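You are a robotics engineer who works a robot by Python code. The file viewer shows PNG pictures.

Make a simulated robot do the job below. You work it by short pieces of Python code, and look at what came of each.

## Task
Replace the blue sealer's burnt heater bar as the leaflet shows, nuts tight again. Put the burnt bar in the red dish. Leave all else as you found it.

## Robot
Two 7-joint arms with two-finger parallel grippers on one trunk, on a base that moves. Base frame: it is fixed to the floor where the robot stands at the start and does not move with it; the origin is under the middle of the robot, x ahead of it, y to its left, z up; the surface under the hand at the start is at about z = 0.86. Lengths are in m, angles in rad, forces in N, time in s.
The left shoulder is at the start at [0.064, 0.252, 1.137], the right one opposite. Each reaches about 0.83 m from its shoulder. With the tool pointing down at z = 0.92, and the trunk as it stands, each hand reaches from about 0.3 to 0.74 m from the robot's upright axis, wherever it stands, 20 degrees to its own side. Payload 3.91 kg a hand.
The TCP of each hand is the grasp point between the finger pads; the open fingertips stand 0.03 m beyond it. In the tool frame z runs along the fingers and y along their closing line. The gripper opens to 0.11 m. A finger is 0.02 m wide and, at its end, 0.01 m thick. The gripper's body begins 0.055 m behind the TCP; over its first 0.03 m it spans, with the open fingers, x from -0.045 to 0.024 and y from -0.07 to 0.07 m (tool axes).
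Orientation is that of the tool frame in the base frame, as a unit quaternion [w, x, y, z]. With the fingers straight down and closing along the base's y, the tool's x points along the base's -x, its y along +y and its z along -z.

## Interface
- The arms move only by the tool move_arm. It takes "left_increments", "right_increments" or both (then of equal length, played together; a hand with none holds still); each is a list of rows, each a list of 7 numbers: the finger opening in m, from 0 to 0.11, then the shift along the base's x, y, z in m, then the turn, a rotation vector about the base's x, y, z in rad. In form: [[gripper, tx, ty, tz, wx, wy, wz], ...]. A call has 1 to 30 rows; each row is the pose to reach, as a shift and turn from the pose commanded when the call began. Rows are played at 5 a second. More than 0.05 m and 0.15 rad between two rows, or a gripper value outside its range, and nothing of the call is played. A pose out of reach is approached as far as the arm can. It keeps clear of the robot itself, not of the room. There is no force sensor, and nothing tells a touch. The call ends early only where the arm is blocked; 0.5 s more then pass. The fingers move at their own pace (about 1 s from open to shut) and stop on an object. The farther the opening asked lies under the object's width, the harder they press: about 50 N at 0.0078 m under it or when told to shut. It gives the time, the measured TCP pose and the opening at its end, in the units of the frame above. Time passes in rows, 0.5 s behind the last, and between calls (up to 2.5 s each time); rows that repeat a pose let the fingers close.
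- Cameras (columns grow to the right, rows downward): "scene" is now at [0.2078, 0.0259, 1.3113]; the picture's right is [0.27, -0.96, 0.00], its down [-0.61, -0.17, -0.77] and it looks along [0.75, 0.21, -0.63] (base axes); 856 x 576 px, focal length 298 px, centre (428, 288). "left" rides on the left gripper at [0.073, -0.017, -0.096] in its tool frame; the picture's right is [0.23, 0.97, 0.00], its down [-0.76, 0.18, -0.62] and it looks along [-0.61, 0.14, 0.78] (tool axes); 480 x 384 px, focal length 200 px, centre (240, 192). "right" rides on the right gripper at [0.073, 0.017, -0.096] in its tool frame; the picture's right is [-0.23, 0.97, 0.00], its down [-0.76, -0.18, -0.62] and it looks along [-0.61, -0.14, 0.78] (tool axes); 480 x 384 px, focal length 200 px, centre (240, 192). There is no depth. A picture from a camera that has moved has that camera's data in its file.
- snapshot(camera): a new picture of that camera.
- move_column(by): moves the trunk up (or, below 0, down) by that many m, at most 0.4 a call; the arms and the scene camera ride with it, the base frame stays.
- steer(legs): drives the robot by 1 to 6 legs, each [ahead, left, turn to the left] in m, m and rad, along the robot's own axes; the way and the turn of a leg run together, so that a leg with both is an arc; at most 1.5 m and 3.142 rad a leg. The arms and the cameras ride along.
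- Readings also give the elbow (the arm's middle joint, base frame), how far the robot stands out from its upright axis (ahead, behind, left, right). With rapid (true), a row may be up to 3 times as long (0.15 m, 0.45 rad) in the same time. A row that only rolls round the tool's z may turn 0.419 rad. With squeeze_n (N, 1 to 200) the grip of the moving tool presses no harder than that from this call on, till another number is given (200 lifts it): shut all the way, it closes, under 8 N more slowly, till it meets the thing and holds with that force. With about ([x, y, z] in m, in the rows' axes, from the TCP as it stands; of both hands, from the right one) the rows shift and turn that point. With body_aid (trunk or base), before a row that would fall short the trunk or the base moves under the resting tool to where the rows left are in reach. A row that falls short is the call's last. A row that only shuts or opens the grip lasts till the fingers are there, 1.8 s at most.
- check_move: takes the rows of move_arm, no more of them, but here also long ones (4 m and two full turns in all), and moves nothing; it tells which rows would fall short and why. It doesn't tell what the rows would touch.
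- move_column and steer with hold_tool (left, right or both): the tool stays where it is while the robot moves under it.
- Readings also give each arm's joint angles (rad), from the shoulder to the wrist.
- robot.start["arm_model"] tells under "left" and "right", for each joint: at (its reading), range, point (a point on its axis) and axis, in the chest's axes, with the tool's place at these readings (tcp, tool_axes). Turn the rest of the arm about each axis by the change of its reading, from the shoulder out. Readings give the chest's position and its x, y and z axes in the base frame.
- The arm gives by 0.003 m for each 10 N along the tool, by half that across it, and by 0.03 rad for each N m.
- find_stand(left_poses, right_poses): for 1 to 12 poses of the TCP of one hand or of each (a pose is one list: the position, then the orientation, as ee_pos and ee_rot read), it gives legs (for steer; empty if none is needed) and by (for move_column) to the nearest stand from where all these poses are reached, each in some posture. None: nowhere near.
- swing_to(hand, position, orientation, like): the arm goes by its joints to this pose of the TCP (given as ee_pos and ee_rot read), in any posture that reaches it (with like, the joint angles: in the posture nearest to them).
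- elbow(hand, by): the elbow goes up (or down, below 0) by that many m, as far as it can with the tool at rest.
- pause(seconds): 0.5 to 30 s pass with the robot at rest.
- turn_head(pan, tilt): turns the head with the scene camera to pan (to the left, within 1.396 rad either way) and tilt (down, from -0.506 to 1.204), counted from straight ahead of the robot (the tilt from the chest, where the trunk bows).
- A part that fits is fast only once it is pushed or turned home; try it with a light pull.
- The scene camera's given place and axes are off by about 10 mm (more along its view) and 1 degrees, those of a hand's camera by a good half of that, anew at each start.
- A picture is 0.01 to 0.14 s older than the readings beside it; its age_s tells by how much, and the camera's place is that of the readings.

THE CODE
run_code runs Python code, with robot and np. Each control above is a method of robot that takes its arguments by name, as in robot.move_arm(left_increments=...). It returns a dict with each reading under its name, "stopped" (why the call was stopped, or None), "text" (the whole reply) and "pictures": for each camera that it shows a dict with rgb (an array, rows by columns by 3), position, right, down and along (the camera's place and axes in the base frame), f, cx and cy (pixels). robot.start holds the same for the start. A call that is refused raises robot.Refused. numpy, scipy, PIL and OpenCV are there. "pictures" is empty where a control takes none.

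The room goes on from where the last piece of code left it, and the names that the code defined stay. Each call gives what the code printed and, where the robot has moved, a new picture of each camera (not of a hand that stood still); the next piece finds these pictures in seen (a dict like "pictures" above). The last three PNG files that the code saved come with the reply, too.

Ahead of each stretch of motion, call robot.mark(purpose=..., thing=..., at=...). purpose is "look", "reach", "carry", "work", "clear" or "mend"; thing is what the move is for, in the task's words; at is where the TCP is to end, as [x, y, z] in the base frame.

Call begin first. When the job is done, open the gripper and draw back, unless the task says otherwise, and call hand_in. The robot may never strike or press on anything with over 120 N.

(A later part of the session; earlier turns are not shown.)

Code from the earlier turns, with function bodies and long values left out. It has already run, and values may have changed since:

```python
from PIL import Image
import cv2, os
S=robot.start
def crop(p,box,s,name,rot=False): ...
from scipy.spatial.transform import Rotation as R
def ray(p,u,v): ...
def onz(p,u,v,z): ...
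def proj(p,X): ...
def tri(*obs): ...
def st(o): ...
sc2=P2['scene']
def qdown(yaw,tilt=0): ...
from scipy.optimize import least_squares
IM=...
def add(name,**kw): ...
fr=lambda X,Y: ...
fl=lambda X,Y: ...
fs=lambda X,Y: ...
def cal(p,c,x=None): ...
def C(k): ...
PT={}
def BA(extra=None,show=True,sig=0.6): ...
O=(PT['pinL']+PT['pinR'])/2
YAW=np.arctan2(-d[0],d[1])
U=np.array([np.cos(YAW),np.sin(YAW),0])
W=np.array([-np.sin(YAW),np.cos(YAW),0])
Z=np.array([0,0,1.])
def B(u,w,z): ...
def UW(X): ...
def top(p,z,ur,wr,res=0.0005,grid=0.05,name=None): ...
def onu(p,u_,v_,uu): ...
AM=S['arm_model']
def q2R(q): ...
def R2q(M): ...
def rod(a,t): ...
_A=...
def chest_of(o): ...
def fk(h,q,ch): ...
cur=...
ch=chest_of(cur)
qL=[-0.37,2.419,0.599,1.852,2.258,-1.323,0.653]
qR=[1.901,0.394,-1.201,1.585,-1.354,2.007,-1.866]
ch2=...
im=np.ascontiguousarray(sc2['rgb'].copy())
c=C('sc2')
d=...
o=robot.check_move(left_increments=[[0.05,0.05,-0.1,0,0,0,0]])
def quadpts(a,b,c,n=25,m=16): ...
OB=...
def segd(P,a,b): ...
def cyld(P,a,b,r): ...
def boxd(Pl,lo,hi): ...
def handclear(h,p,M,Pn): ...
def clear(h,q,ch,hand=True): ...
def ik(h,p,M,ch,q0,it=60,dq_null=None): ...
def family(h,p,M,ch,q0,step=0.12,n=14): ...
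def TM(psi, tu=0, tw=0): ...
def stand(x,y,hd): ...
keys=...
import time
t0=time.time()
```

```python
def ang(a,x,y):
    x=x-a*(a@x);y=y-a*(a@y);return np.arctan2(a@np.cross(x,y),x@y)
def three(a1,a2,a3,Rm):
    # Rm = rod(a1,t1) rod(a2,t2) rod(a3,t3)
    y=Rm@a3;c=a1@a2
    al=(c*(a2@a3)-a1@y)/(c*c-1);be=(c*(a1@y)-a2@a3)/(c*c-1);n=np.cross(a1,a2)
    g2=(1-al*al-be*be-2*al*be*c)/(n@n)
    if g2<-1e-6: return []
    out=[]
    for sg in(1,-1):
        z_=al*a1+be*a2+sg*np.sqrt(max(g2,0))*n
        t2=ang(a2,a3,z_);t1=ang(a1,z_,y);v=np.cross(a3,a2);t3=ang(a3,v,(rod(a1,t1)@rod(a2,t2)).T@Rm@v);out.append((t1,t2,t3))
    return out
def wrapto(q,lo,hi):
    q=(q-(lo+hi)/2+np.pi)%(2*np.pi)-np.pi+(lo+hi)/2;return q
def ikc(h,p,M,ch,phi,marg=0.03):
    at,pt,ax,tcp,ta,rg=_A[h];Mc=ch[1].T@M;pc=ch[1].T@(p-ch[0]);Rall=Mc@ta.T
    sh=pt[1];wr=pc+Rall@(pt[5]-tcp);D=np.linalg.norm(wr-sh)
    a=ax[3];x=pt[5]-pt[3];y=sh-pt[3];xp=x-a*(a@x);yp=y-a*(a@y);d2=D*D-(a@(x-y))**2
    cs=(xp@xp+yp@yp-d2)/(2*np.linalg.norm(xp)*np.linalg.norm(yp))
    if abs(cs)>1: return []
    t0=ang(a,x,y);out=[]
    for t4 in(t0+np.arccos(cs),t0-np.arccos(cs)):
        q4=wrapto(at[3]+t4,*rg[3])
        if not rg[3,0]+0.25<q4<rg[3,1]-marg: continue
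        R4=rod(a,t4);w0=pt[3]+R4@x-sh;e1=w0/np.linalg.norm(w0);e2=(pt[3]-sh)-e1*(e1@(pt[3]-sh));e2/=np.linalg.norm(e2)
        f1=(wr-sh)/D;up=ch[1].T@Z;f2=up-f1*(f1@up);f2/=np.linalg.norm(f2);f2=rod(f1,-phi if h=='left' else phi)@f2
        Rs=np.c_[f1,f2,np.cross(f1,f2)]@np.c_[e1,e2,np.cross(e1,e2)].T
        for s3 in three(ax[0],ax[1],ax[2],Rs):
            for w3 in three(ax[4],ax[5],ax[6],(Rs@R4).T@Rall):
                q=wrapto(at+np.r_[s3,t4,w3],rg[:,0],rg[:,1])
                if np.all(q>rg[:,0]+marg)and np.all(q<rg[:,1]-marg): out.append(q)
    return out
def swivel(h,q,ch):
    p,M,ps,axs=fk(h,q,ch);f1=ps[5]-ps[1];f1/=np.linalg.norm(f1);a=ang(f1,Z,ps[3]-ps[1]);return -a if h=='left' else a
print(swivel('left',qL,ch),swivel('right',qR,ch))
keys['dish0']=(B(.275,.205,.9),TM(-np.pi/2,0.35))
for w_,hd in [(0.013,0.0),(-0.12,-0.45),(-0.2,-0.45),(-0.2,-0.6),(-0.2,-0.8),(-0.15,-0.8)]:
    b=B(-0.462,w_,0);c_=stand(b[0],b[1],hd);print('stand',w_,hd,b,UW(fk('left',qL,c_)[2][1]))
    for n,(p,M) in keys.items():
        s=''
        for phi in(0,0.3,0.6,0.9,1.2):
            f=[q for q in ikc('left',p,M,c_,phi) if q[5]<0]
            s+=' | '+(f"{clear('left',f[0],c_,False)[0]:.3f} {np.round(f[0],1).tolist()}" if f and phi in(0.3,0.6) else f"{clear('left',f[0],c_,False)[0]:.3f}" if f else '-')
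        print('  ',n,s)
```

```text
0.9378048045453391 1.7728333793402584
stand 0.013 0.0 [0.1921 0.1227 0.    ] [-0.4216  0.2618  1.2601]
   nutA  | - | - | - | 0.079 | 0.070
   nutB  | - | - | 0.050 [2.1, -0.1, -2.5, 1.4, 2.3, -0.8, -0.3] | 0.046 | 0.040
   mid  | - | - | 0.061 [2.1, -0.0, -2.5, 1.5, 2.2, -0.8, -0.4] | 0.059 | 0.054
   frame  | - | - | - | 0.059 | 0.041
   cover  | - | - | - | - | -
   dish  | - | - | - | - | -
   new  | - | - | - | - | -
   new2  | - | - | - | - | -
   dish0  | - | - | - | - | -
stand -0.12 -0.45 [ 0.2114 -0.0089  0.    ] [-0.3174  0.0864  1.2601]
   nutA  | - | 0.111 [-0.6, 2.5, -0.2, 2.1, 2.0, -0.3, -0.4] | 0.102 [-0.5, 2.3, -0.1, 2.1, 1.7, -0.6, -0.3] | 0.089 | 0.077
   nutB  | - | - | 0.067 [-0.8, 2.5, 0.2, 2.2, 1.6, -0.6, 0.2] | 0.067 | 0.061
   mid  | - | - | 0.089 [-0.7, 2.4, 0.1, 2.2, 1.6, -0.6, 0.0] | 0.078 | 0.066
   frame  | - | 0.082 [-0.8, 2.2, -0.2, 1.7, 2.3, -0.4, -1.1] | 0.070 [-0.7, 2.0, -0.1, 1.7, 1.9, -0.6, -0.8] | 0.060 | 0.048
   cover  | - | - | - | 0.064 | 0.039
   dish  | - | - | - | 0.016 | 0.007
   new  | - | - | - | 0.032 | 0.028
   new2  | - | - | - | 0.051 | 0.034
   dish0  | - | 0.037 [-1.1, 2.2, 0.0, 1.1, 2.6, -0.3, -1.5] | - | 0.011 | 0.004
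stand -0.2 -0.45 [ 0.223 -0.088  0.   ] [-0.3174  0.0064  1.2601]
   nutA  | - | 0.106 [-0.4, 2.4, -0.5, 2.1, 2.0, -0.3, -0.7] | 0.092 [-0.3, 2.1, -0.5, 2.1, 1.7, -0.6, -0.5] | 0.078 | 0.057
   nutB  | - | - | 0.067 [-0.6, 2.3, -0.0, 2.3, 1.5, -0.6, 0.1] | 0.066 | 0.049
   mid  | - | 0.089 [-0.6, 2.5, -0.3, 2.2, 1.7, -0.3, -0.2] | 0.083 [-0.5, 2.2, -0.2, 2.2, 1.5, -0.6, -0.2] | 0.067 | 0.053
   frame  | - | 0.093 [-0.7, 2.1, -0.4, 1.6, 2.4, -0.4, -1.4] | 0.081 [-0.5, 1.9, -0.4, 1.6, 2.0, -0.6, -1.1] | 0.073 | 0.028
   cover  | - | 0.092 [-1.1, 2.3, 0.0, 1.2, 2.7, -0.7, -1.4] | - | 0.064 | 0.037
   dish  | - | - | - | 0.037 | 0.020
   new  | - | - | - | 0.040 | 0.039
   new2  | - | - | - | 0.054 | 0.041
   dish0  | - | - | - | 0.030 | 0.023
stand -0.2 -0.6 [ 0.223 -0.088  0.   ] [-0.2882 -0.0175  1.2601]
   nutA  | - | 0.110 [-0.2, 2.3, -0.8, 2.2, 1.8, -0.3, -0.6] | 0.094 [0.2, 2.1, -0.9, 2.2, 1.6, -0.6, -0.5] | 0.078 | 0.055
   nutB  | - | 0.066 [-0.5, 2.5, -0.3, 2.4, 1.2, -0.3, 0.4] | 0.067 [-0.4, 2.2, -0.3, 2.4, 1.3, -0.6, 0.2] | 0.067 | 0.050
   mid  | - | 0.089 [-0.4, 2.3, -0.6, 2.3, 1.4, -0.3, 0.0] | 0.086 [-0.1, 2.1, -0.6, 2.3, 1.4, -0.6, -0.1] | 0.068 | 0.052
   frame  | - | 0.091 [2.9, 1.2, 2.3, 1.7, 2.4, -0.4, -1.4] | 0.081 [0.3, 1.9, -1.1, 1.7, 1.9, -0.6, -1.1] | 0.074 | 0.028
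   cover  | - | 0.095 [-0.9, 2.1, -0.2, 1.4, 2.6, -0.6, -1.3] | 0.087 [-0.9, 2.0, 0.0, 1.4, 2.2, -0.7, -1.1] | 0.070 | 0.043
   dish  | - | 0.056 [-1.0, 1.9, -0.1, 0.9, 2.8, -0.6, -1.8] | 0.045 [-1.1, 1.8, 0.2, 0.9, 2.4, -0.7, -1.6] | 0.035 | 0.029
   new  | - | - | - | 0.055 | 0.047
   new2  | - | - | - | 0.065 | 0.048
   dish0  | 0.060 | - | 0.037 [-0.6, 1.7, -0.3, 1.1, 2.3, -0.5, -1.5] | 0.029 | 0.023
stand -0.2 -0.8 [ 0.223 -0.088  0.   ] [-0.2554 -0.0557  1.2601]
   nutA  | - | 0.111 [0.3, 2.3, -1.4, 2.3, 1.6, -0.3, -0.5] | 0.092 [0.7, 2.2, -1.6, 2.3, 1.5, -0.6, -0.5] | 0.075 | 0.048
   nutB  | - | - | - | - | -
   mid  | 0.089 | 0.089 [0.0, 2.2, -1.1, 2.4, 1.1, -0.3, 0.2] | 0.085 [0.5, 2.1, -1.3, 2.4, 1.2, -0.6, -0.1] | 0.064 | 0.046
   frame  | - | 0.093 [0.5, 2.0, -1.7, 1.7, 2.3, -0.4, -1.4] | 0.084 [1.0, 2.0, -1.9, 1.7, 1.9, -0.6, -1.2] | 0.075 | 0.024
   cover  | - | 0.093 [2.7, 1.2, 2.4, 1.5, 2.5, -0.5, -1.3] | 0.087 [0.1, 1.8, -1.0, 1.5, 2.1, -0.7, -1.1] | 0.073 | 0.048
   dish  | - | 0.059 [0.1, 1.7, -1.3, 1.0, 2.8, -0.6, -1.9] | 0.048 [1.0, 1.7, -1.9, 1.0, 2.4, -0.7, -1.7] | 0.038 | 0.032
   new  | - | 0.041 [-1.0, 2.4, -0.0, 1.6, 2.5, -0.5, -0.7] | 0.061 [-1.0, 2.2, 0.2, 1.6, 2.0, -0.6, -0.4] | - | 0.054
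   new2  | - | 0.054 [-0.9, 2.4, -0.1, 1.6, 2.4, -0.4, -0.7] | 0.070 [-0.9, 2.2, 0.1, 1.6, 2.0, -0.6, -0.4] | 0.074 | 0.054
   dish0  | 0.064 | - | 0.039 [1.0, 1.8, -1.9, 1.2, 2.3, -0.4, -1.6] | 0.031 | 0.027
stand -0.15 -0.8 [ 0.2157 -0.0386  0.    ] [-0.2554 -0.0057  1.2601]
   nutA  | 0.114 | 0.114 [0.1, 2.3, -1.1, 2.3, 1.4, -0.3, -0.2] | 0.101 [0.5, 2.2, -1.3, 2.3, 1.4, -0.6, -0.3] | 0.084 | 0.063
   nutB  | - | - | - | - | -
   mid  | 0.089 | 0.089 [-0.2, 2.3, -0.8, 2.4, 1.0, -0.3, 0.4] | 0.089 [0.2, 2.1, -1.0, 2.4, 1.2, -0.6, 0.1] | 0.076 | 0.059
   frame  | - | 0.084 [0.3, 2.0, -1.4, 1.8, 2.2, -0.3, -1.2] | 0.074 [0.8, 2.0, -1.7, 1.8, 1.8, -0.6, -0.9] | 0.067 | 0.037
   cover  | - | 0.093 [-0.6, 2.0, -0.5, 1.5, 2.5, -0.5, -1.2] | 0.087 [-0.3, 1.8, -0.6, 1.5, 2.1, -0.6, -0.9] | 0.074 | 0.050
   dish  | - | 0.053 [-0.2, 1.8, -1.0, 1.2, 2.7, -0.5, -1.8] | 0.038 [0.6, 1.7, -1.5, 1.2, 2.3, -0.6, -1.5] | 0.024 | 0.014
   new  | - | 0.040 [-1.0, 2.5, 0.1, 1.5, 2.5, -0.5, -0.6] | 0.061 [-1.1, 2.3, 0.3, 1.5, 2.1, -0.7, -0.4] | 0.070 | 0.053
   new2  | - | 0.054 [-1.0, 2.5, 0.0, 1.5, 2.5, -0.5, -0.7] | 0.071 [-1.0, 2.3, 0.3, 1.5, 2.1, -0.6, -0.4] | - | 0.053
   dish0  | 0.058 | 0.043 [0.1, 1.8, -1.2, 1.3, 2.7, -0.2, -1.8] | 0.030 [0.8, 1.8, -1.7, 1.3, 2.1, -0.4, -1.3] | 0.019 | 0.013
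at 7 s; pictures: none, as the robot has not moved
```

```python
def pose(p,M): return [float(x) for x in p]+R2q(M)
for ks in (['dish'],['new'],['dish','new'],['dish','new','nutB','nutA','mid']):
    o=robot.find_stand(left_poses=[pose(*keys[k]) for k in ks]); lg=o['legs']
    print(ks,o['text'].replace('\n',' '),UW([0.1902+lg[0][0],0.1223+lg[0][1],0]) if lg else None)
for p in ([0.93,0.0,0.9],[0.9,0.2,0.9],[0.95,0.1,0.95],[0.95,-0.1,0.95],[0.93,0.15,1.0]):
    o=robot.find_stand(left_poses=[pose(p,TM(-np.pi/2))]); lg=o['legs']
    print(p,o['text'].replace('\n',' '),UW([0.1902+lg[0][0],0.1223+lg[0][1],0]) if lg else None)
for w_,hd in [(-0.2,-0.65),(-0.23,-0.62),(-0.23,-0.7),(-0.26,-0.65)]:
    b=B(-0.464,w_,0);c_=stand(b[0],b[1],hd);print('stand',w_,hd,b,UW(fk('left',qL,c_)[2][1]))
    for n,(p,M) in keys.items():
        s=''
        for phi in(0,0.3,0.6,0.9,1.2):
            f=sorted([q for q in ikc('left',p,M,c_,phi) if q[5]<0],key=lambda q:-q[1])
            s+=' | '+(f"{clear('left',f[0],c_,False)[0]:.3f} {np.round(f[0],1).tolist()}" if f and phi in(0.6,0.9) else f"{clear('left',f[0],c_,False)[0]:.3f}" if f else '-')
        print('  ',n,s)
```

```text
['dish'] legs: [[0.0, 0.0, -0.524]] by: -0.1 [-0.464   0.0129  0.    ]
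['new'] legs: [[0.075, -0.225, 0.0], [0.0, 0.0, -0.524]] by: 0.0 [-0.4224 -0.2206  0.    ]
['dish', 'new'] legs: [[0.0, 0.0, -1.047]] by: 0.0 [-0.464   0.0129  0.    ]
['dish', 'new', 'nutB', 'nutA', 'mid'] legs: [[0.0, -0.075, 0.0], [0.0, 0.0, -0.524]] by: -0.1 [-0.4748 -0.0613  0.    ]
[0.93, 0.0, 0.9] legs: [[0.075, -0.3, 0.0], [0.0, 0.0, -0.262]] by: -0.1 [-0.4332 -0.2948  0.    ]
[0.9, 0.2, 0.9] legs: [[0.0, 0.0, -1.047]] by: 0.0 [-0.464   0.0129  0.    ]
[0.95, 0.1, 0.95] legs: [[0.0, -0.075, 0.0], [0.0, 0.0, -1.047]] by: 0.0 [-0.4748 -0.0613  0.    ]
[0.95, -0.1, 0.95] legs: [[0.0, -0.3, 0.0], [0.0, 0.0, -1.047]] by: -0.1 [-0.5074 -0.284   0.    ]
[0.93, 0.15, 1.0] legs: [[0.0, -0.075, 0.0], [0.0, 0.0, -1.047]] by: 0.0 [-0.4748 -0.0613  0.    ]
stand -0.2 -0.65 [ 0.221  -0.0883  0.    ] [-0.2813 -0.0264  1.2601]
   nutA  | - | 0.110 | 0.094 [0.3, 2.1, -1.1, 2.2, 1.6, -0.6, -0.5] | 0.077 [0.8, 2.0, -1.4, 2.2, 1.5, -0.8, -0.5] | 0.054
   nutB  | - | 0.066 | 0.067 [-0.3, 2.2, -0.4, 2.4, 1.3, -0.6, 0.2] | 0.067 [0.0, 1.9, -0.6, 2.4, 1.3, -0.9, 0.1] | 0.050
   mid  | 0.089 | 0.089 | 0.086 [0.0, 2.1, -0.8, 2.3, 1.4, -0.6, -0.1] | 0.067 [0.5, 1.9, -1.1, 2.3, 1.3, -0.8, -0.2] | 0.051
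   frame  | - | 0.092 | 0.082 [0.5, 1.9, -1.4, 1.7, 1.9, -0.6, -1.1] | 0.075 [1.2, 1.9, -1.8, 1.7, 1.7, -0.8, -1.0] | 0.027
   cover  | - | 0.095 | 0.087 [-0.7, 1.9, -0.1, 1.4, 2.2, -0.7, -1.1] | 0.071 [-0.7, 1.7, 0.1, 1.4, 1.8, -0.9, -1.0] | 0.044
   dish  | - | 0.057 | 0.046 [-0.8, 1.7, -0.1, 0.9, 2.4, -0.7, -1.7] | 0.036 [1.4, 1.6, -2.0, 0.9, 2.0, -0.8, -1.5] | 0.030
   new  | - | - | - | 0.058 [1.9, 0.9, -2.4, 1.4, 1.8, -0.9, -0.4] | 0.049
   new2  | - | - | 0.060 [-1.1, 2.4, 0.3, 1.5, 2.1, -0.7, -0.5] | 0.068 [1.9, 1.0, -2.5, 1.5, 1.8, -0.9, -0.4] | 0.050
   dish0  | 0.061 | - | 0.037 [-0.1, 1.7, -0.7, 1.1, 2.3, -0.4, -1.5] | 0.029 [1.3, 1.7, -1.9, 1.1, 1.9, -0.6, -1.4] | 0.024
stand -0.23 -0.62 [ 0.2254 -0.118   0.    ] [-0.2866 -0.051   1.2601]
   nutA  | - | 0.106 | 0.089 [0.3, 2.1, -1.2, 2.2, 1.6, -0.6, -0.6] | 0.073 [0.8, 2.1, -1.4, 2.2, 1.5, -0.8, -0.6] | 0.047
   nutB  | - | 0.066 | 0.067 [-0.2, 2.2, -0.5, 2.4, 1.3, -0.6, 0.1] | 0.063 [0.2, 1.9, -0.7, 2.4, 1.3, -0.9, 0.0] | 0.043
   mid  | 0.089 | 0.089 | 0.080 [0.1, 2.1, -0.9, 2.3, 1.4, -0.6, -0.2] | 0.061 [0.6, 2.0, -1.2, 2.3, 1.4, -0.8, -0.3] | 0.043
   frame  | - | 0.097 | 0.088 [0.5, 1.9, -1.4, 1.6, 2.0, -0.6, -1.2] | 0.069 [1.2, 1.9, -1.8, 1.6, 1.7, -0.8, -1.1] | 0.021
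   cover  | - | 0.094 | 0.086 [-0.7, 1.9, -0.1, 1.4, 2.2, -0.7, -1.2] | 0.070 [-0.8, 1.7, 0.2, 1.4, 1.9, -0.9, -1.1] | 0.042
   dish  | - | - | - | 0.043 [1.1, 1.5, -1.7, 0.8, 2.1, -0.8, -1.7] | 0.025
   new  | - | - | - | 0.055 [1.9, 0.9, -2.4, 1.4, 1.8, -0.9, -0.4] | 0.049
   new2  | - | 0.039 | 0.057 [-1.1, 2.3, 0.3, 1.5, 2.1, -0.7, -0.6] | 0.064 [1.9, 1.0, -2.5, 1.5, 1.8, -0.9, -0.4] | 0.049
   dish0  | 0.064 | - | 0.043 [-0.4, 1.7, -0.5, 1.0, 2.4, -0.5, -1.7] | 0.036 [1.6, 1.6, -2.2, 1.0, 2.0, -0.6, -1.5] | 0.025
stand -0.23 -0.7 [ 0.2254 -0.118   0.    ] [-0.2728 -0.0658  1.2601]
   nutA  | - | 0.107 | 0.089 [0.6, 2.2, -1.4, 2.2, 1.6, -0.6, -0.6] | 0.072 [1.0, 2.2, -1.6, 2.2, 1.5, -0.8, -0.7] | 0.044
   nutB  | 0.056 | 0.066 | 0.067 [0.0, 2.1, -0.8, 2.5, 1.2, -0.6, 0.1] | 0.062 [0.5, 2.0, -1.1, 2.5, 1.2, -0.9, -0.0] | 0.042
   mid  | 0.089 | 0.089 | 0.080 [0.3, 2.1, -1.2, 2.3, 1.3, -0.6, -0.2] | 0.060 [0.9, 2.1, -1.5, 2.3, 1.3, -0.8, -0.3] | 0.041
   frame  | - | 0.098 | 0.089 [0.8, 1.9, -1.7, 1.6, 2.0, -0.6, -1.3] | 0.069 [1.3, 2.0, -2.0, 1.6, 1.7, -0.8, -1.2] | 0.020
   cover  | - | 0.094 | 0.087 [-0.4, 1.8, -0.5, 1.4, 2.2, -0.7, -1.2] | 0.071 [0.3, 1.7, -0.9, 1.4, 1.8, -0.9, -1.1] | 0.044
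   dish  | - | - | 0.053 [-0.1, 1.6, -0.7, 0.9, 2.5, -0.7, -1.8] | - | 0.028
   new  | - | 0.031 | 0.052 [-1.1, 2.3, 0.3, 1.5, 2.1, -0.6, -0.5] | 0.060 [1.9, 1.0, -2.5, 1.5, 1.8, -0.8, -0.4] | 0.051
   new2  | - | 0.046 | 0.062 [-1.0, 2.2, 0.2, 1.6, 2.0, -0.6, -0.5] | - | 0.052
   dish0  | 0.066 | - | 0.043 [0.7, 1.7, -1.5, 1.1, 2.4, -0.5, -1.7] | 0.037 [1.6, 1.7, -2.2, 1.1, 2.0, -0.6, -1.5] | 0.027
stand -0.26 -0.65 [ 0.2297 -0.1477  0.    ] [-0.2813 -0.0864  1.2601]
   nutA  | - | 0.102 | 0.085 [0.5, 2.2, -1.4, 2.2, 1.7, -0.6, -0.8] | 0.068 [1.0, 2.1, -1.6, 2.2, 1.5, -0.8, -0.8] | 0.039
   nutB  | 0.057 | 0.066 | 0.067 [0.1, 2.1, -0.9, 2.4, 1.3, -0.6, 0.0] | 0.056 [0.6, 2.0, -1.2, 2.4, 1.3, -0.9, -0.1] | 0.036
   mid  | 0.089 | 0.089 | 0.075 [0.4, 2.1, -1.2, 2.3, 1.4, -0.6, -0.4] | 0.055 [0.9, 2.1, -1.5, 2.3, 1.4, -0.8, -0.4] | 0.034
   frame  | - | 0.103 | 0.095 [0.8, 1.9, -1.7, 1.6, 2.0, -0.6, -1.4] | 0.062 [1.3, 2.0, -2.0, 1.6, 1.8, -0.8, -1.3] | 0.016
   cover  | - | 0.093 | 0.085 [-0.5, 1.8, -0.3, 1.3, 2.2, -0.7, -1.3] | 0.069 [-0.1, 1.7, -0.5, 1.3, 1.9, -0.9, -1.1] | 0.041
   dish  | - | - | 0.047 [1.5, 1.5, -2.4, 0.7, 2.5, -0.8, -1.9] | 0.036 [0.3, 1.5, -0.9, 0.7, 2.2, -0.9, -1.8] | 0.021
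   new  | - | 0.026 | 0.046 [-1.1, 2.3, 0.3, 1.5, 2.1, -0.6, -0.5] | 0.055 [1.9, 1.0, -2.5, 1.5, 1.8, -0.8, -0.4] | 0.050
   new2  | - | 0.040 | 0.057 [-1.0, 2.2, 0.2, 1.6, 2.0, -0.6, -0.6] | - | 0.051
   dish0  | 0.069 | - | 0.049 [0.2, 1.6, -1.1, 0.9, 2.5, -0.5, -1.9] | 0.043 [1.9, 1.7, -2.5, 0.9, 2.1, -0.6, -1.7] | 0.022
at 7 s; pictures: scene
```

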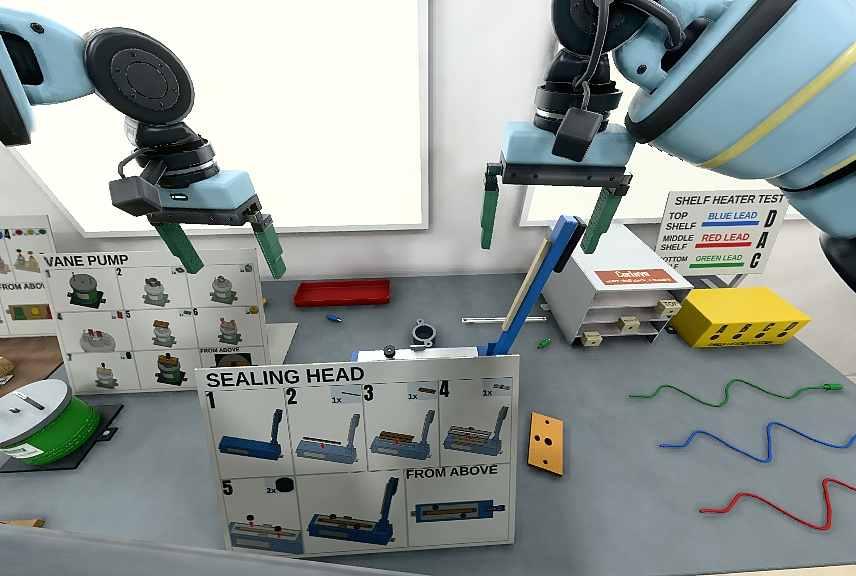

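```python
b=B(-0.463,-0.19,0);th=-0.65
D=b[:2]-np.array([0.1902,0.1223]);Rm=R.from_euler('z',-(0.001+th/2)).as_matrix()[:2,:2];leg=Rm@D/np.sinc(th/2/np.pi);print(b,leg)
pL,ML,_,_=fk('left',qL,ch)
for s in np.linspace(0,1,11):
    xy=np.array([0.1902,0.1223])+R.from_euler('z',th*s/2).as_matrix()[:2,:2]@leg*s*np.sinc(th*s/2/np.pi)
    c_=stand(*xy,th*s);p,M,ps,_=fk('right',qR,c_)
    Pl=(OB['lever']-p)@M
    fd=min(boxd(Pl,[-.012,.055,-.055],[.012,.075,.03]).min(),boxd(Pl,[-.012,-.075,-.055],[.012,-.055,.03]).min())
    f=sorted([q for q in ikc('left',pL,ML,c_,0.95) if q[5]<0],key=lambda q:-q[1])
    print(round(s,1),UW([*xy,0]),round(fd,3),clear('right',qR,c_),np.round(f[0],2) if f else None)
```

```text
[ 0.2205 -0.0783  0.    ] [ 0.0943 -0.1837]
0.0 [-0.464   0.0129  0.    ] 0.048 (0.077, ('lever', 'body')) [-0.38  2.41  0.61  1.85  2.25 -1.33  0.66]
0.1 [-0.458  -0.0069  0.    ] 0.057 (0.076, ('lever', 'body')) [-0.2   2.35  0.42  1.94  2.26 -1.32  0.63]
0.2 [-0.4532 -0.027   0.    ] 0.039 (0.076, ('lever', 'body')) [ 0.    2.31  0.2   2.01  2.26 -1.3   0.59]
0.3 [-0.4498 -0.0473  0.    ] 0.043 (0.083, ('lever', 'body')) [ 0.21  2.31 -0.04  2.06  2.27 -1.3   0.54]
0.4 [-0.4477 -0.0679  0.    ] 0.053 (0.093, ('lever', 'body')) [ 0.4   2.35 -0.28  2.1   2.27 -1.29  0.46]
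0.5 [-0.447  -0.0885  0.    ] 0.09 (0.123, ('lever', 'body')) [ 0.56  2.42 -0.49  2.13  2.28 -1.29  0.38]
0.6 [-0.4476 -0.1091  0.    ] 0.135 (0.162, ('lever', 'body')) [ 0.68  2.5  -0.67  2.13  2.28 -1.29  0.28]
0.7 [-0.4495 -0.1297  0.    ] 0.181 (0.203, ('lever', 'body')) None
0.8 [-0.4527 -0.1501  0.    ] 0.226 (0.246, ('lever', 'body')) None
0.9 [-0.4573 -0.1702  0.    ] 0.272 (0.288, ('lever', 'body')) None
1.0 [-0.4632 -0.19    0.    ] 0.317 (0.331, ('lever', 'body')) None
at 7 s; pictures: none, as the robot has not moved
```

```python
c_=stand(b[0],b[1],th)
for phi in (0.95,1.1,1.25,1.4,1.6):
    f=[q for q in ikc('left',pL,ML,c_,phi) if q[5]<0]; print(phi,[(np.round(q,2),clear('left',q,c_)) for q in f])
robot.mark(purpose='reach',thing='nuts of the blue sealer',at=[0.594,0.417,1.23])
o=robot.steer(legs=[[float(leg[0]),float(leg[1]),th]],hold_tool='left')
LAST=o
def rep(o,h='left'):
    global LAST
    LAST=o;c=chest_of(o);q=o[h+'_joint angles'];M=q2R(o[h+'_ee_rot'])
    Mr=R.from_euler('z',-YAW).as_matrix()@M@np.diag([-1.,1,-1]);e=R.from_matrix(Mr).as_euler('zyx')
    print(f"t={o['clock']} stop={o['stopped']} uwz={UW(o[h+'_ee_pos'])} psi={e[0]:.4f} lean(u,w)=({M[:,2]@U:.4f},{M[:,2]@W:.4f}) open={o[h+'_opening']} q={q} swivel={swivel(h,q,c):.2f} clear={clear(h,q,c)}")
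st(o);rep(o);rep(o,'right')
```

```text
0.95 []
1.1 []
1.25 []
1.4 []
1.6 []
clock 9.0
stopped None
left_ee_pos [0.5947, 0.4163, 1.2317]
left_ee_rot [0.001, 0.001, 1.0, 0.001]
left_opening 0.1103
left_joint angles [0.183, 1.963, 0.216, 2.066, 2.046, -1.614, 0.738]
left_elbow [0.3492, 0.6019, 1.3916]
right_ee_pos [0.6061, -0.1199, 1.2819]
right_ee_rot [0.0, 0.102, 0.995, 0.002]
right_opening 0.1099
right_joint angles [1.901, 0.394, -1.201, 1.585, -1.354, 2.005, -1.866]
right_elbow [0.4487, -0.3496, 1.3357]
trunk travel left (down, up) [-0.513, 0.001]
robot x, y, heading [0.2157, 0.0616, -0.205]
stands out [0.467, 0.28, 0.635, 0.429]
chest position [0.1971, 0.064, 1.2622]
chest axes [[0.9721, -0.1994, -0.1236], [0.201, 0.9796, 0.0005], [0.121, -0.0254, 0.9923]]
head pan, tilt [0.099, 0.723]
t=9.0 stop=None uwz=[-0.0212  0.2452  1.2317] psi=-0.1473 lean(u,w)=(0.0023,0.0017) open=0.1103 q=[0.183, 1.963, 0.216, 2.066, 2.046, -1.614, 0.738] swivel=1.38 clear=(0.176, ('leaf', 'body'))
t=9.0 stop=None uwz=[-0.0875 -0.287   1.2819] psi=-0.3496 lean(u,w)=(0.0010,0.0039) open=0.1099 q=[1.901, 0.394, -1.201, 1.585, -1.354, 2.005, -1.866] swivel=1.77 clear=(0.083, ('lever', 'body'))
at 9 s; pictures: scene, right
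```

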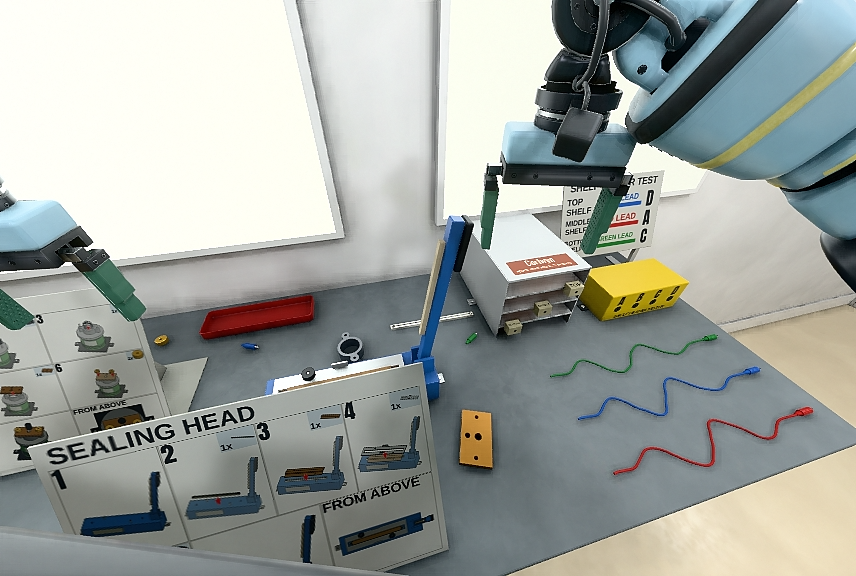

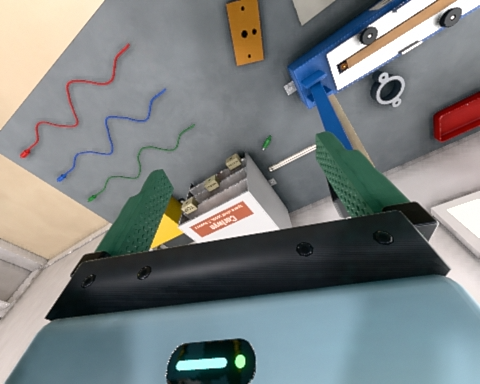

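```python
print(o['text'][:600])
sc5=seen['scene'];r5=seen['right'];IM['sc5']=('scene',sc5);IM['r5']=('right',r5)
cnow=chest_of(o);qn=o['left_joint angles']
# posture options for the hover pose over nut A, here and at the final stand
for nm,cc in(('now',cnow),('final',c_)):
  for uwz,psi in [((0.025,0.10,1.15),-np.pi/2),((0.025,0.06,1.06),-np.pi/2),((0.025,0.06,0.963),-3.8)]:
    print(nm,uwz,psi)
    for phi in (0.4,0.7,1.0,1.3):
        f=[q for q in ikc('left',B(*uwz),TM(psi),cc,phi) if q[5]<0]; print('   ',phi,[(np.round(q,2),clear('left',q,cc)) for q in f])
```

```text
clock: 9.0
left_ee_pos: [0.5947, 0.4163, 1.2317]
left_ee_rot: [0.001, 0.001, 1.0, 0.001]
left_opening: 0.1103
left_joint angles: [0.183, 1.963, 0.216, 2.066, 2.046, -1.614, 0.738]
left_elbow: [0.3492, 0.6019, 1.3916]
right_ee_pos: [0.6061, -0.1199, 1.2819]
right_ee_rot: [0.0, 0.102, 0.995, 0.002]
right_opening: 0.1099
right_joint angles: [1.901, 0.394, -1.201, 1.585, -1.354, 2.005, -1.866]
right_elbow: [0.4487, -0.3496, 1.3357]
trunk travel left (down, up): [-0.513, 0.001]
robot x, y, heading: [0.2157, 0.0616, -0.205]
stands out: [0.467, 0.28, 0.635, 0.429]
chest position: [0.1971, 0.064, 1.26
now (0.025, 0.1, 1.15) -1.5707963267948966
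    0.4 []
    0.7 [(array([-0.37,  2.53,  0.33,  1.97,  2.29, -0.99, -0.63]), (0.115, ('leaf', 'body')))]
    1.0 [(array([-0.51,  2.31,  0.6 ,  1.97,  2.06, -1.21, -0.47]), (0.115, ('leaf', 'body')))]
    1.3 [(array([ 2.34,  1.  , -2.13,  1.97,  1.88, -1.44, -0.36]), (0.115, ('leaf', 'body'))), (array([-0.8 ,  2.15,  1.01,  1.97,  1.88, -1.44, -0.36]), (0.115, ('leaf', 'body')))]
now (0.025, 0.06, 1.06) -1.5707963267948966
    0.4 []
    0.7 []
    1.0 [(array([ 2.32,  0.77, -2.42,  1.96,  1.87, -1.07, -0.29]), (0.083, ('leaf', 'body'))), (array([-0.83,  2.37,  0.72,  1.96,  1.87, -1.07, -0.29]), (0.083, ('leaf', 'body')))]
    1.3 [(array([ 2.03,  0.92, -2.02,  1.96,  1.69, -1.33, -0.24]), (0.083, ('leaf', 'body'))), (array([-1.11,  2.22,  1.12,  1.96,  1.69, -1.33, -0.24]), (0.083, ('leaf', 'body')))]
now (0.025, 0.06, 0.963) -3.8
    0.4 []
    0.7 []
    1.0 [(array([ 2.05,  0.76, -2.39,  1.91,  1.65, -0.96, -2.43]), (0.087, ('leaf', 'fore'))), (array([-1.09,  2.38,  0.75,  1.91,  1.65, -0.96, -2.43]), (0.087, ('leaf', 'fore')))]
    1.3 [(array([ 1.77,  0.9 , -2.  ,  1.91,  1.49, -1.21, -2.43]), (0.068, ('leaf', 'upper')))]
final (0.025, 0.1, 1.15) -1.5707963267948966
    0.4 []
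    0.7 []
    1.0 [(array([ 0.86,  2.45, -1.03,  2.23,  2.04, -1.16, -0.92]), (0.115, ('leaf', 'body')))]
    1.3 [(array([ 1.17,  2.33, -1.09,  2.23,  1.9 , -1.42, -0.81]), (0.115, ('leaf', 'body')))]
final (0.025, 0.06, 1.06) -1.5707963267948966
    0.4 [(array([ 0.18,  2.49, -0.96,  2.31,  2.19, -0.5 , -0.94]), (0.083, ('leaf', 'body')))]
    0.7 [(array([ 0.47,  2.35, -1.02,  2.31,  1.91, -0.75, -0.72]), (0.083, ('leaf', 'body')))]
    1.0 [(array([ 0.83,  2.22, -1.15,  2.31,  1.75, -1.02, -0.63]), (0.083, ('leaf', 'body')))]
    1.3 [(array([ 1.27,  2.14, -1.37,  2.31,  1.63, -1.31, -0.59]), (0.083, ('leaf', 'body')))]
final (0.025, 0.06, 0.963) -3.8
    0.4 [(array([-0.  ,  2.22, -0.94,  2.24,  1.63, -0.38, -2.68]), (0.096, ('leaf', 'body')))]
    0.7 [(array([ 0.41,  2.08, -1.13,  2.24,  1.52, -0.66, -2.67]), (0.09, ('leaf', 'fore')))]
    1.0 [(array([ 0.96,  2.01, -1.48,  2.24,  1.43, -0.93, -2.71]), (0.074, ('leaf', 'fore')))]
    1.3 [(array([ 1.56,  2.04, -1.87,  2.24,  1.35, -1.21, -2.77]), (0.043, ('leaf', 'fore')))]
at 9 s; pictures: none, as the robot has not moved
```

```python
def state(h='left'):
    o=LAST;M=q2R(o[h+'_ee_rot']);return np.array(o[h+'_ee_pos']),M
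def psi_now(h='left'):
    p,M=state(h);x=M[:,0];a=np.arctan2(-(x@W),-(x@U))
    q7=LAST[h+'_joint angles'][6];ref=q7-1.2
    return a+2*np.pi*np.round((ref-a)/(2*np.pi))
def par_now(h='left'):
    p,M=state(h);z=M[:,2];ps=psi_now(h)
    s=least_squares(lambda x:R.from_matrix(TM(*x)@M.T).as_rotvec(),[ps,np.arcsin(z@U),np.arcsin(z@W)]).x
    return np.r_[UW(p),s,LAST[h+'_opening']]
GRIP={'left':0.11,'right':0.11}
def plan(wps,h='left',v=0.04,wv=0.135,rnd=0.03,start=None,hold=0,vend=0.35):
    # wps: rows [u,w,z,psi,tu,tw,grip]; None keeps the value
    s0=par_now(h) if start is None else np.array(start,float);s0[6]=GRIP[h];Pn=[s0]
    for w_ in wps:
        w_=list(w_)+[None]*(7-len(w_));Pn.append(np.array([Pn[-1][i] if x is None else x for i,x in enumerate(w_)],float))
    Pn=np.array(Pn);L=lambda d:max(np.linalg.norm(d[:3])/v,np.linalg.norm(d[3:6])/wv,1e-6)
    pts=[Pn[0]]
    for i in range(1,len(Pn)-1):
        a,b_,c=Pn[i-1:i+2];fa=min(0.5,rnd/max(np.linalg.norm((b_-a)[:3]),1e-6));fc=min(0.5,rnd/max(np.linalg.norm((c-b_)[:3]),1e-6))
        A=b_+(a-b_)*fa;Cc=b_+(c-b_)*fc
        for t in np.linspace(0,1,9): pts.append((1-t)**2*A+2*t*(1-t)*b_+t*t*Cc)
    pts.append(Pn[-1]);pts=np.array(pts)
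    s=np.r_[0,np.cumsum([L(d) for d in np.diff(pts,axis=0)])];T=s[-1]
    n=1
    while True:
        k=np.arange(n);wt=np.minimum(1,np.minimum(0.5+0.5*k,vend+0.33*(n-1-k)))
        if wt.sum()>=T: break
        n+=1
    ss=np.cumsum(wt)/wt.sum()*T
    out=np.array([[np.interp(x,s,pts[:,j]) for j in range(7)] for x in ss]+[Pn[-1]]*hold)
    return s0,out
def torows(s0,out):
    p0=B(*s0[:3]);M0=TM(*s0[3:6]);rows=[];prev=np.zeros(3)
    for x in out:
        rv=R.from_matrix(TM(*x[3:6])@M0.T).as_rotvec();a=np.linalg.norm(rv)
        if a>1e-9:
            alt=rv*(a-2*np.pi)/a
            if np.linalg.norm(alt-prev)<np.linalg.norm(rv-prev): rv=alt
        prev=rv;rows.append([float(np.clip(x[6],0,0.11))]+[float(t) for t in B(*x[:3])-p0]+[float(t) for t in rv])
    return rows
def pathclear(out,h='left'):
    worst=(9,None)
    for x in out:
        for n,Pn in OB.items():
            for k,v_ in handclear(h,B(*x[:3]),TM(*x[3:6]),Pn).items():
                if v_<worst[0]: worst=(round(float(v_),3),n,k,np.round(x[:4],3))
    return worst
NI=[10]
def keep(o,tag=None):
    ks=[]
    for c,p in o['pictures'].items():
        k=(tag or str(NI[0]))+c[0];p=dict(p);p['tcp']=np.array(o[c+'_ee_pos']) if c!='scene' and c+'_ee_pos' in o else None;IM[k]=(c,p);ks.append(k)
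    NI[0]+=1;return ks
def go(wps,h='left',tag=None,dry=False,sq=None,**kw):
    s0,out=plan(wps,h,**kw);rows=torows(s0,out);pc=pathclear(out,h)
    if dry:
        print(len(rows),'rows',pc,robot.check_move(**{h+'_increments':rows[:30]})['text']);return
    assert pc[0]>0.008,pc
    assert len(rows)<=30,len(rows)
    a={h+'_increments':rows}
    if sq is not None: a['squeeze_n']=sq
    o=robot.move_arm(**a);GRIP[h]=rows[-1][0];rep(o,h);ks=keep(o,tag)
    extra=[t for t in o['text'].split('\n') if not t.startswith(('clock','left_','right_','trunk travel','robot x','stands','chest','head'))]
    print('  ',len(rows),'rows',ks,extra);return o
def mk(purpose,thing,u,w,z): robot.mark(purpose=purpose,thing=thing,at=[float(x) for x in B(u,w,z)])
print(par_now())
go([[0.02,0.10,1.11,-np.pi/2,0,0,0.06]],dry=True)
mk('reach','far nut of the sealer',0.02,0.10,1.11)
o=go([[0.02,0.10,1.11,-np.pi/2,0,0,0.06]],tag='a1')
```

```text
[-0.0212  0.2452  1.2317 -0.1473  0.0023  0.0017  0.1103]
13 rows (0.087, 'leaf', 'body', array([ 0.019,  0.104,  1.114, -1.528])) every row is in reach
t=12.3 stop=None uwz=[0.0201 0.1008 1.1104] psi=-1.5704 lean(u,w)=(-0.0024,0.0058) open=0.06 q=[-0.611, 2.288, 0.621, 2.018, 1.96, -1.155, -0.4] swivel=1.01 clear=(0.087, ('leaf', 'body'))
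   13 rows [] ["left joints allow a turn about the tool's z of: [2.618, -3.491]"]
at 12 s; pictures: scene, left
```

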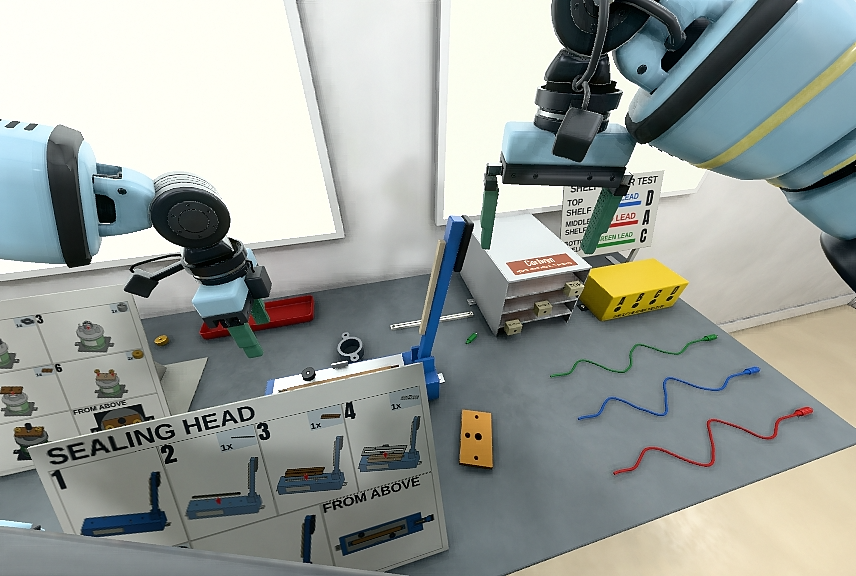

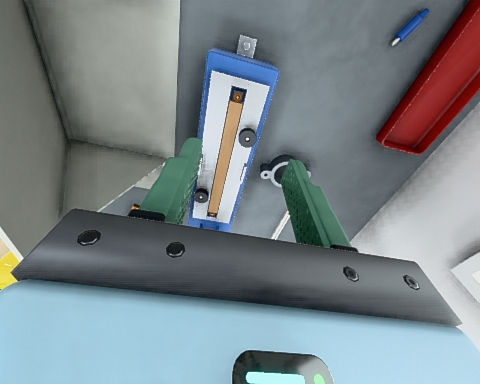

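```python
IM['a1l']=('left',dict(seen['left']));IM['a1s']=('scene',dict(seen['scene']))
def snap(tag,c='left'):
    o=robot.snapshot(camera=c);p=dict(o['pictures'][c]);IM[tag]=(c,p);return p
x_,y_,h_=LAST['robot x, y, heading'];th=-0.65-h_
D=b[:2]-np.array([x_,y_]);leg=R.from_euler('z',-(h_+th/2)).as_matrix()[:2,:2]@D/np.sinc(th/2/np.pi);print(leg,th)
mk('reach','far nut of the sealer',0.02,0.10,1.11)
o=robot.steer(legs=[[float(leg[0]),float(leg[1]),float(th)]],hold_tool='left')
rep(o);print(o['robot x, y, heading'],UW([*o['robot x, y, heading'][:2],0]),o['chest position']);print(o['text'][-300:])
```

```text
[ 0.0631 -0.1266] -0.44500000000000006
t=14.6 stop=None uwz=[0.0185 0.1003 1.1112] psi=-1.5688 lean(u,w)=(-0.0043,-0.0011) open=0.06 q=[-0.211, 1.789, 0.356, 2.196, 1.751, -1.463, -0.375] swivel=1.40 clear=(0.086, ('leaf', 'body'))
[0.2199, 0.0106, -0.355] [-0.4508 -0.102   0.    ] [0.207, 0.018, 1.2617]
l left (down, up): [-0.514, 0.001]
robot x, y, heading: [0.2199, 0.0106, -0.355]
stands out: [0.467, 0.28, 0.65, 0.428]
chest position: [0.207, 0.018, 1.2617]
chest axes: [[0.9292, -0.3488, -0.1226], [0.3514, 0.9362, 0.0002], [0.1147, -0.0432, 0.9925]]
head pan, tilt: [0.101, 0.723]
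cut short: leg 1
at 15 s; pictures: scene, right
```

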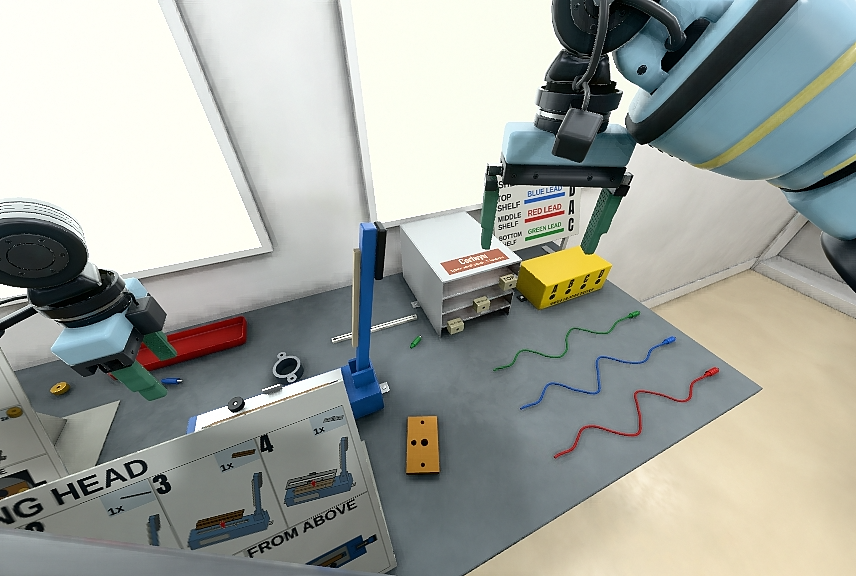

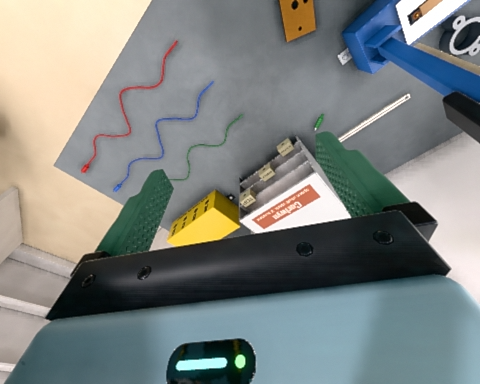

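```python
IM['sc6']=('scene',dict(seen['scene']));IM['r6']=('right',dict(seen['right']))
p=snap('a2l')
crop(p,(170,20,330,240),5.5,'a.png')
top(C('a2l'),0.944,(-0.06,0.06),(-0.15,0.16),0.00025,0.02,name='b.png')
cnow=chest_of(LAST)
for phi in (0.7,1.0,1.3,1.5,1.7):
    f=[q for q in ikc('left',B(.025,.06,.963),TM(-1.57),cnow,phi) if q[5]<0]; print('   ',phi,[(np.round(q,2),clear('left',q,cnow)) for q in f])
for k in('a1l','a2l','r5','r6','sc5','sc6'):
    print(k,{n:np.round(proj(C(k),PT[n]),1).tolist() for n in('studA','studB','pinL','pinR','ringear','orange','nbL','nbR')})
```

```text
0.7 [(array([-0.69,  2.3 ,  0.16,  2.11,  1.67, -0.67, -0.2 ]), (0.1, ('leaf', 'fore')))]
    1.0 [(array([-0.82,  2.06,  0.43,  2.11,  1.53, -0.94, -0.19]), (0.088, ('leaf', 'fore')))]
    1.3 [(array([ 1.89,  1.28, -2.15,  2.11,  1.41, -1.21, -0.22]), (0.069, ('leaf', 'upper')))]
    1.5 [(array([ 1.28,  1.32, -1.46,  2.11,  1.34, -1.38, -0.26]), (0.031, ('leaf', 'upper')))]
    1.7 [(array([ 0.74,  1.24, -0.83,  2.11,  1.25, -1.55, -0.31]), (-0.009, ('leaf', 'upper')))]
a1l {'studA': [243.1, 146.9], 'studB': [198.0, 203.8], 'pinL': [232.4, 106.1], 'pinR': [209.5, 220.2], 'ringear': [262.4, 181.3], 'orange': [144.4, 230.3], 'nbL': [285.7, 218.8], 'nbR': [258.3, 268.1]}
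a2l {'studA': [243.9, 146.3], 'studB': [198.6, 202.9], 'pinL': [233.4, 105.3], 'pinR': [209.9, 219.3], 'ringear': [262.8, 180.6], 'orange': [144.7, 229.1], 'nbL': [285.9, 218.1], 'nbR': [258.3, 267.1]}
r5 {'studA': [452.3, 17.6], 'studB': [368.4, 36.8], 'pinL': [482.0, -21.6], 'pinR': [342.6, 67.4], 'ringear': [383.2, 78.1], 'orange': [244.5, 33.6], 'nbL': [343.7, 133.2], 'nbR': [273.0, 169.6]}
r6 {'studA': [560.9, -74.6], 'studB': [448.7, -26.2], 'pinL': [603.4, -135.0], 'pinR': [413.7, 18.2], 'ringear': [457.4, 24.3], 'orange': [295.1, 5.0], 'nbL': [406.0, 98.5], 'nbR': [325.6, 151.3]}
sc5 {'studA': [307.5, 372.6], 'studB': [372.1, 381.5], 'pinL': [282.9, 392.1], 'pinR': [394.6, 369.2], 'ringear': [354.5, 357.5], 'orange': [477.7, 436.6], 'nbL': [393.2, 326.7], 'nbR': [469.2, 313.3]}
sc6 {'studA': [235.6, 402.2], 'studB': [308.5, 401.8], 'pinL': [207.6, 427.8], 'pinR': [333.7, 384.8], 'ringear': [292.6, 377.4], 'orange': [424.2, 441.7], 'nbL': [335.2, 339.0], 'nbR': [413.5, 315.9]}
at 15 s; pictures: a.png, b.png
```

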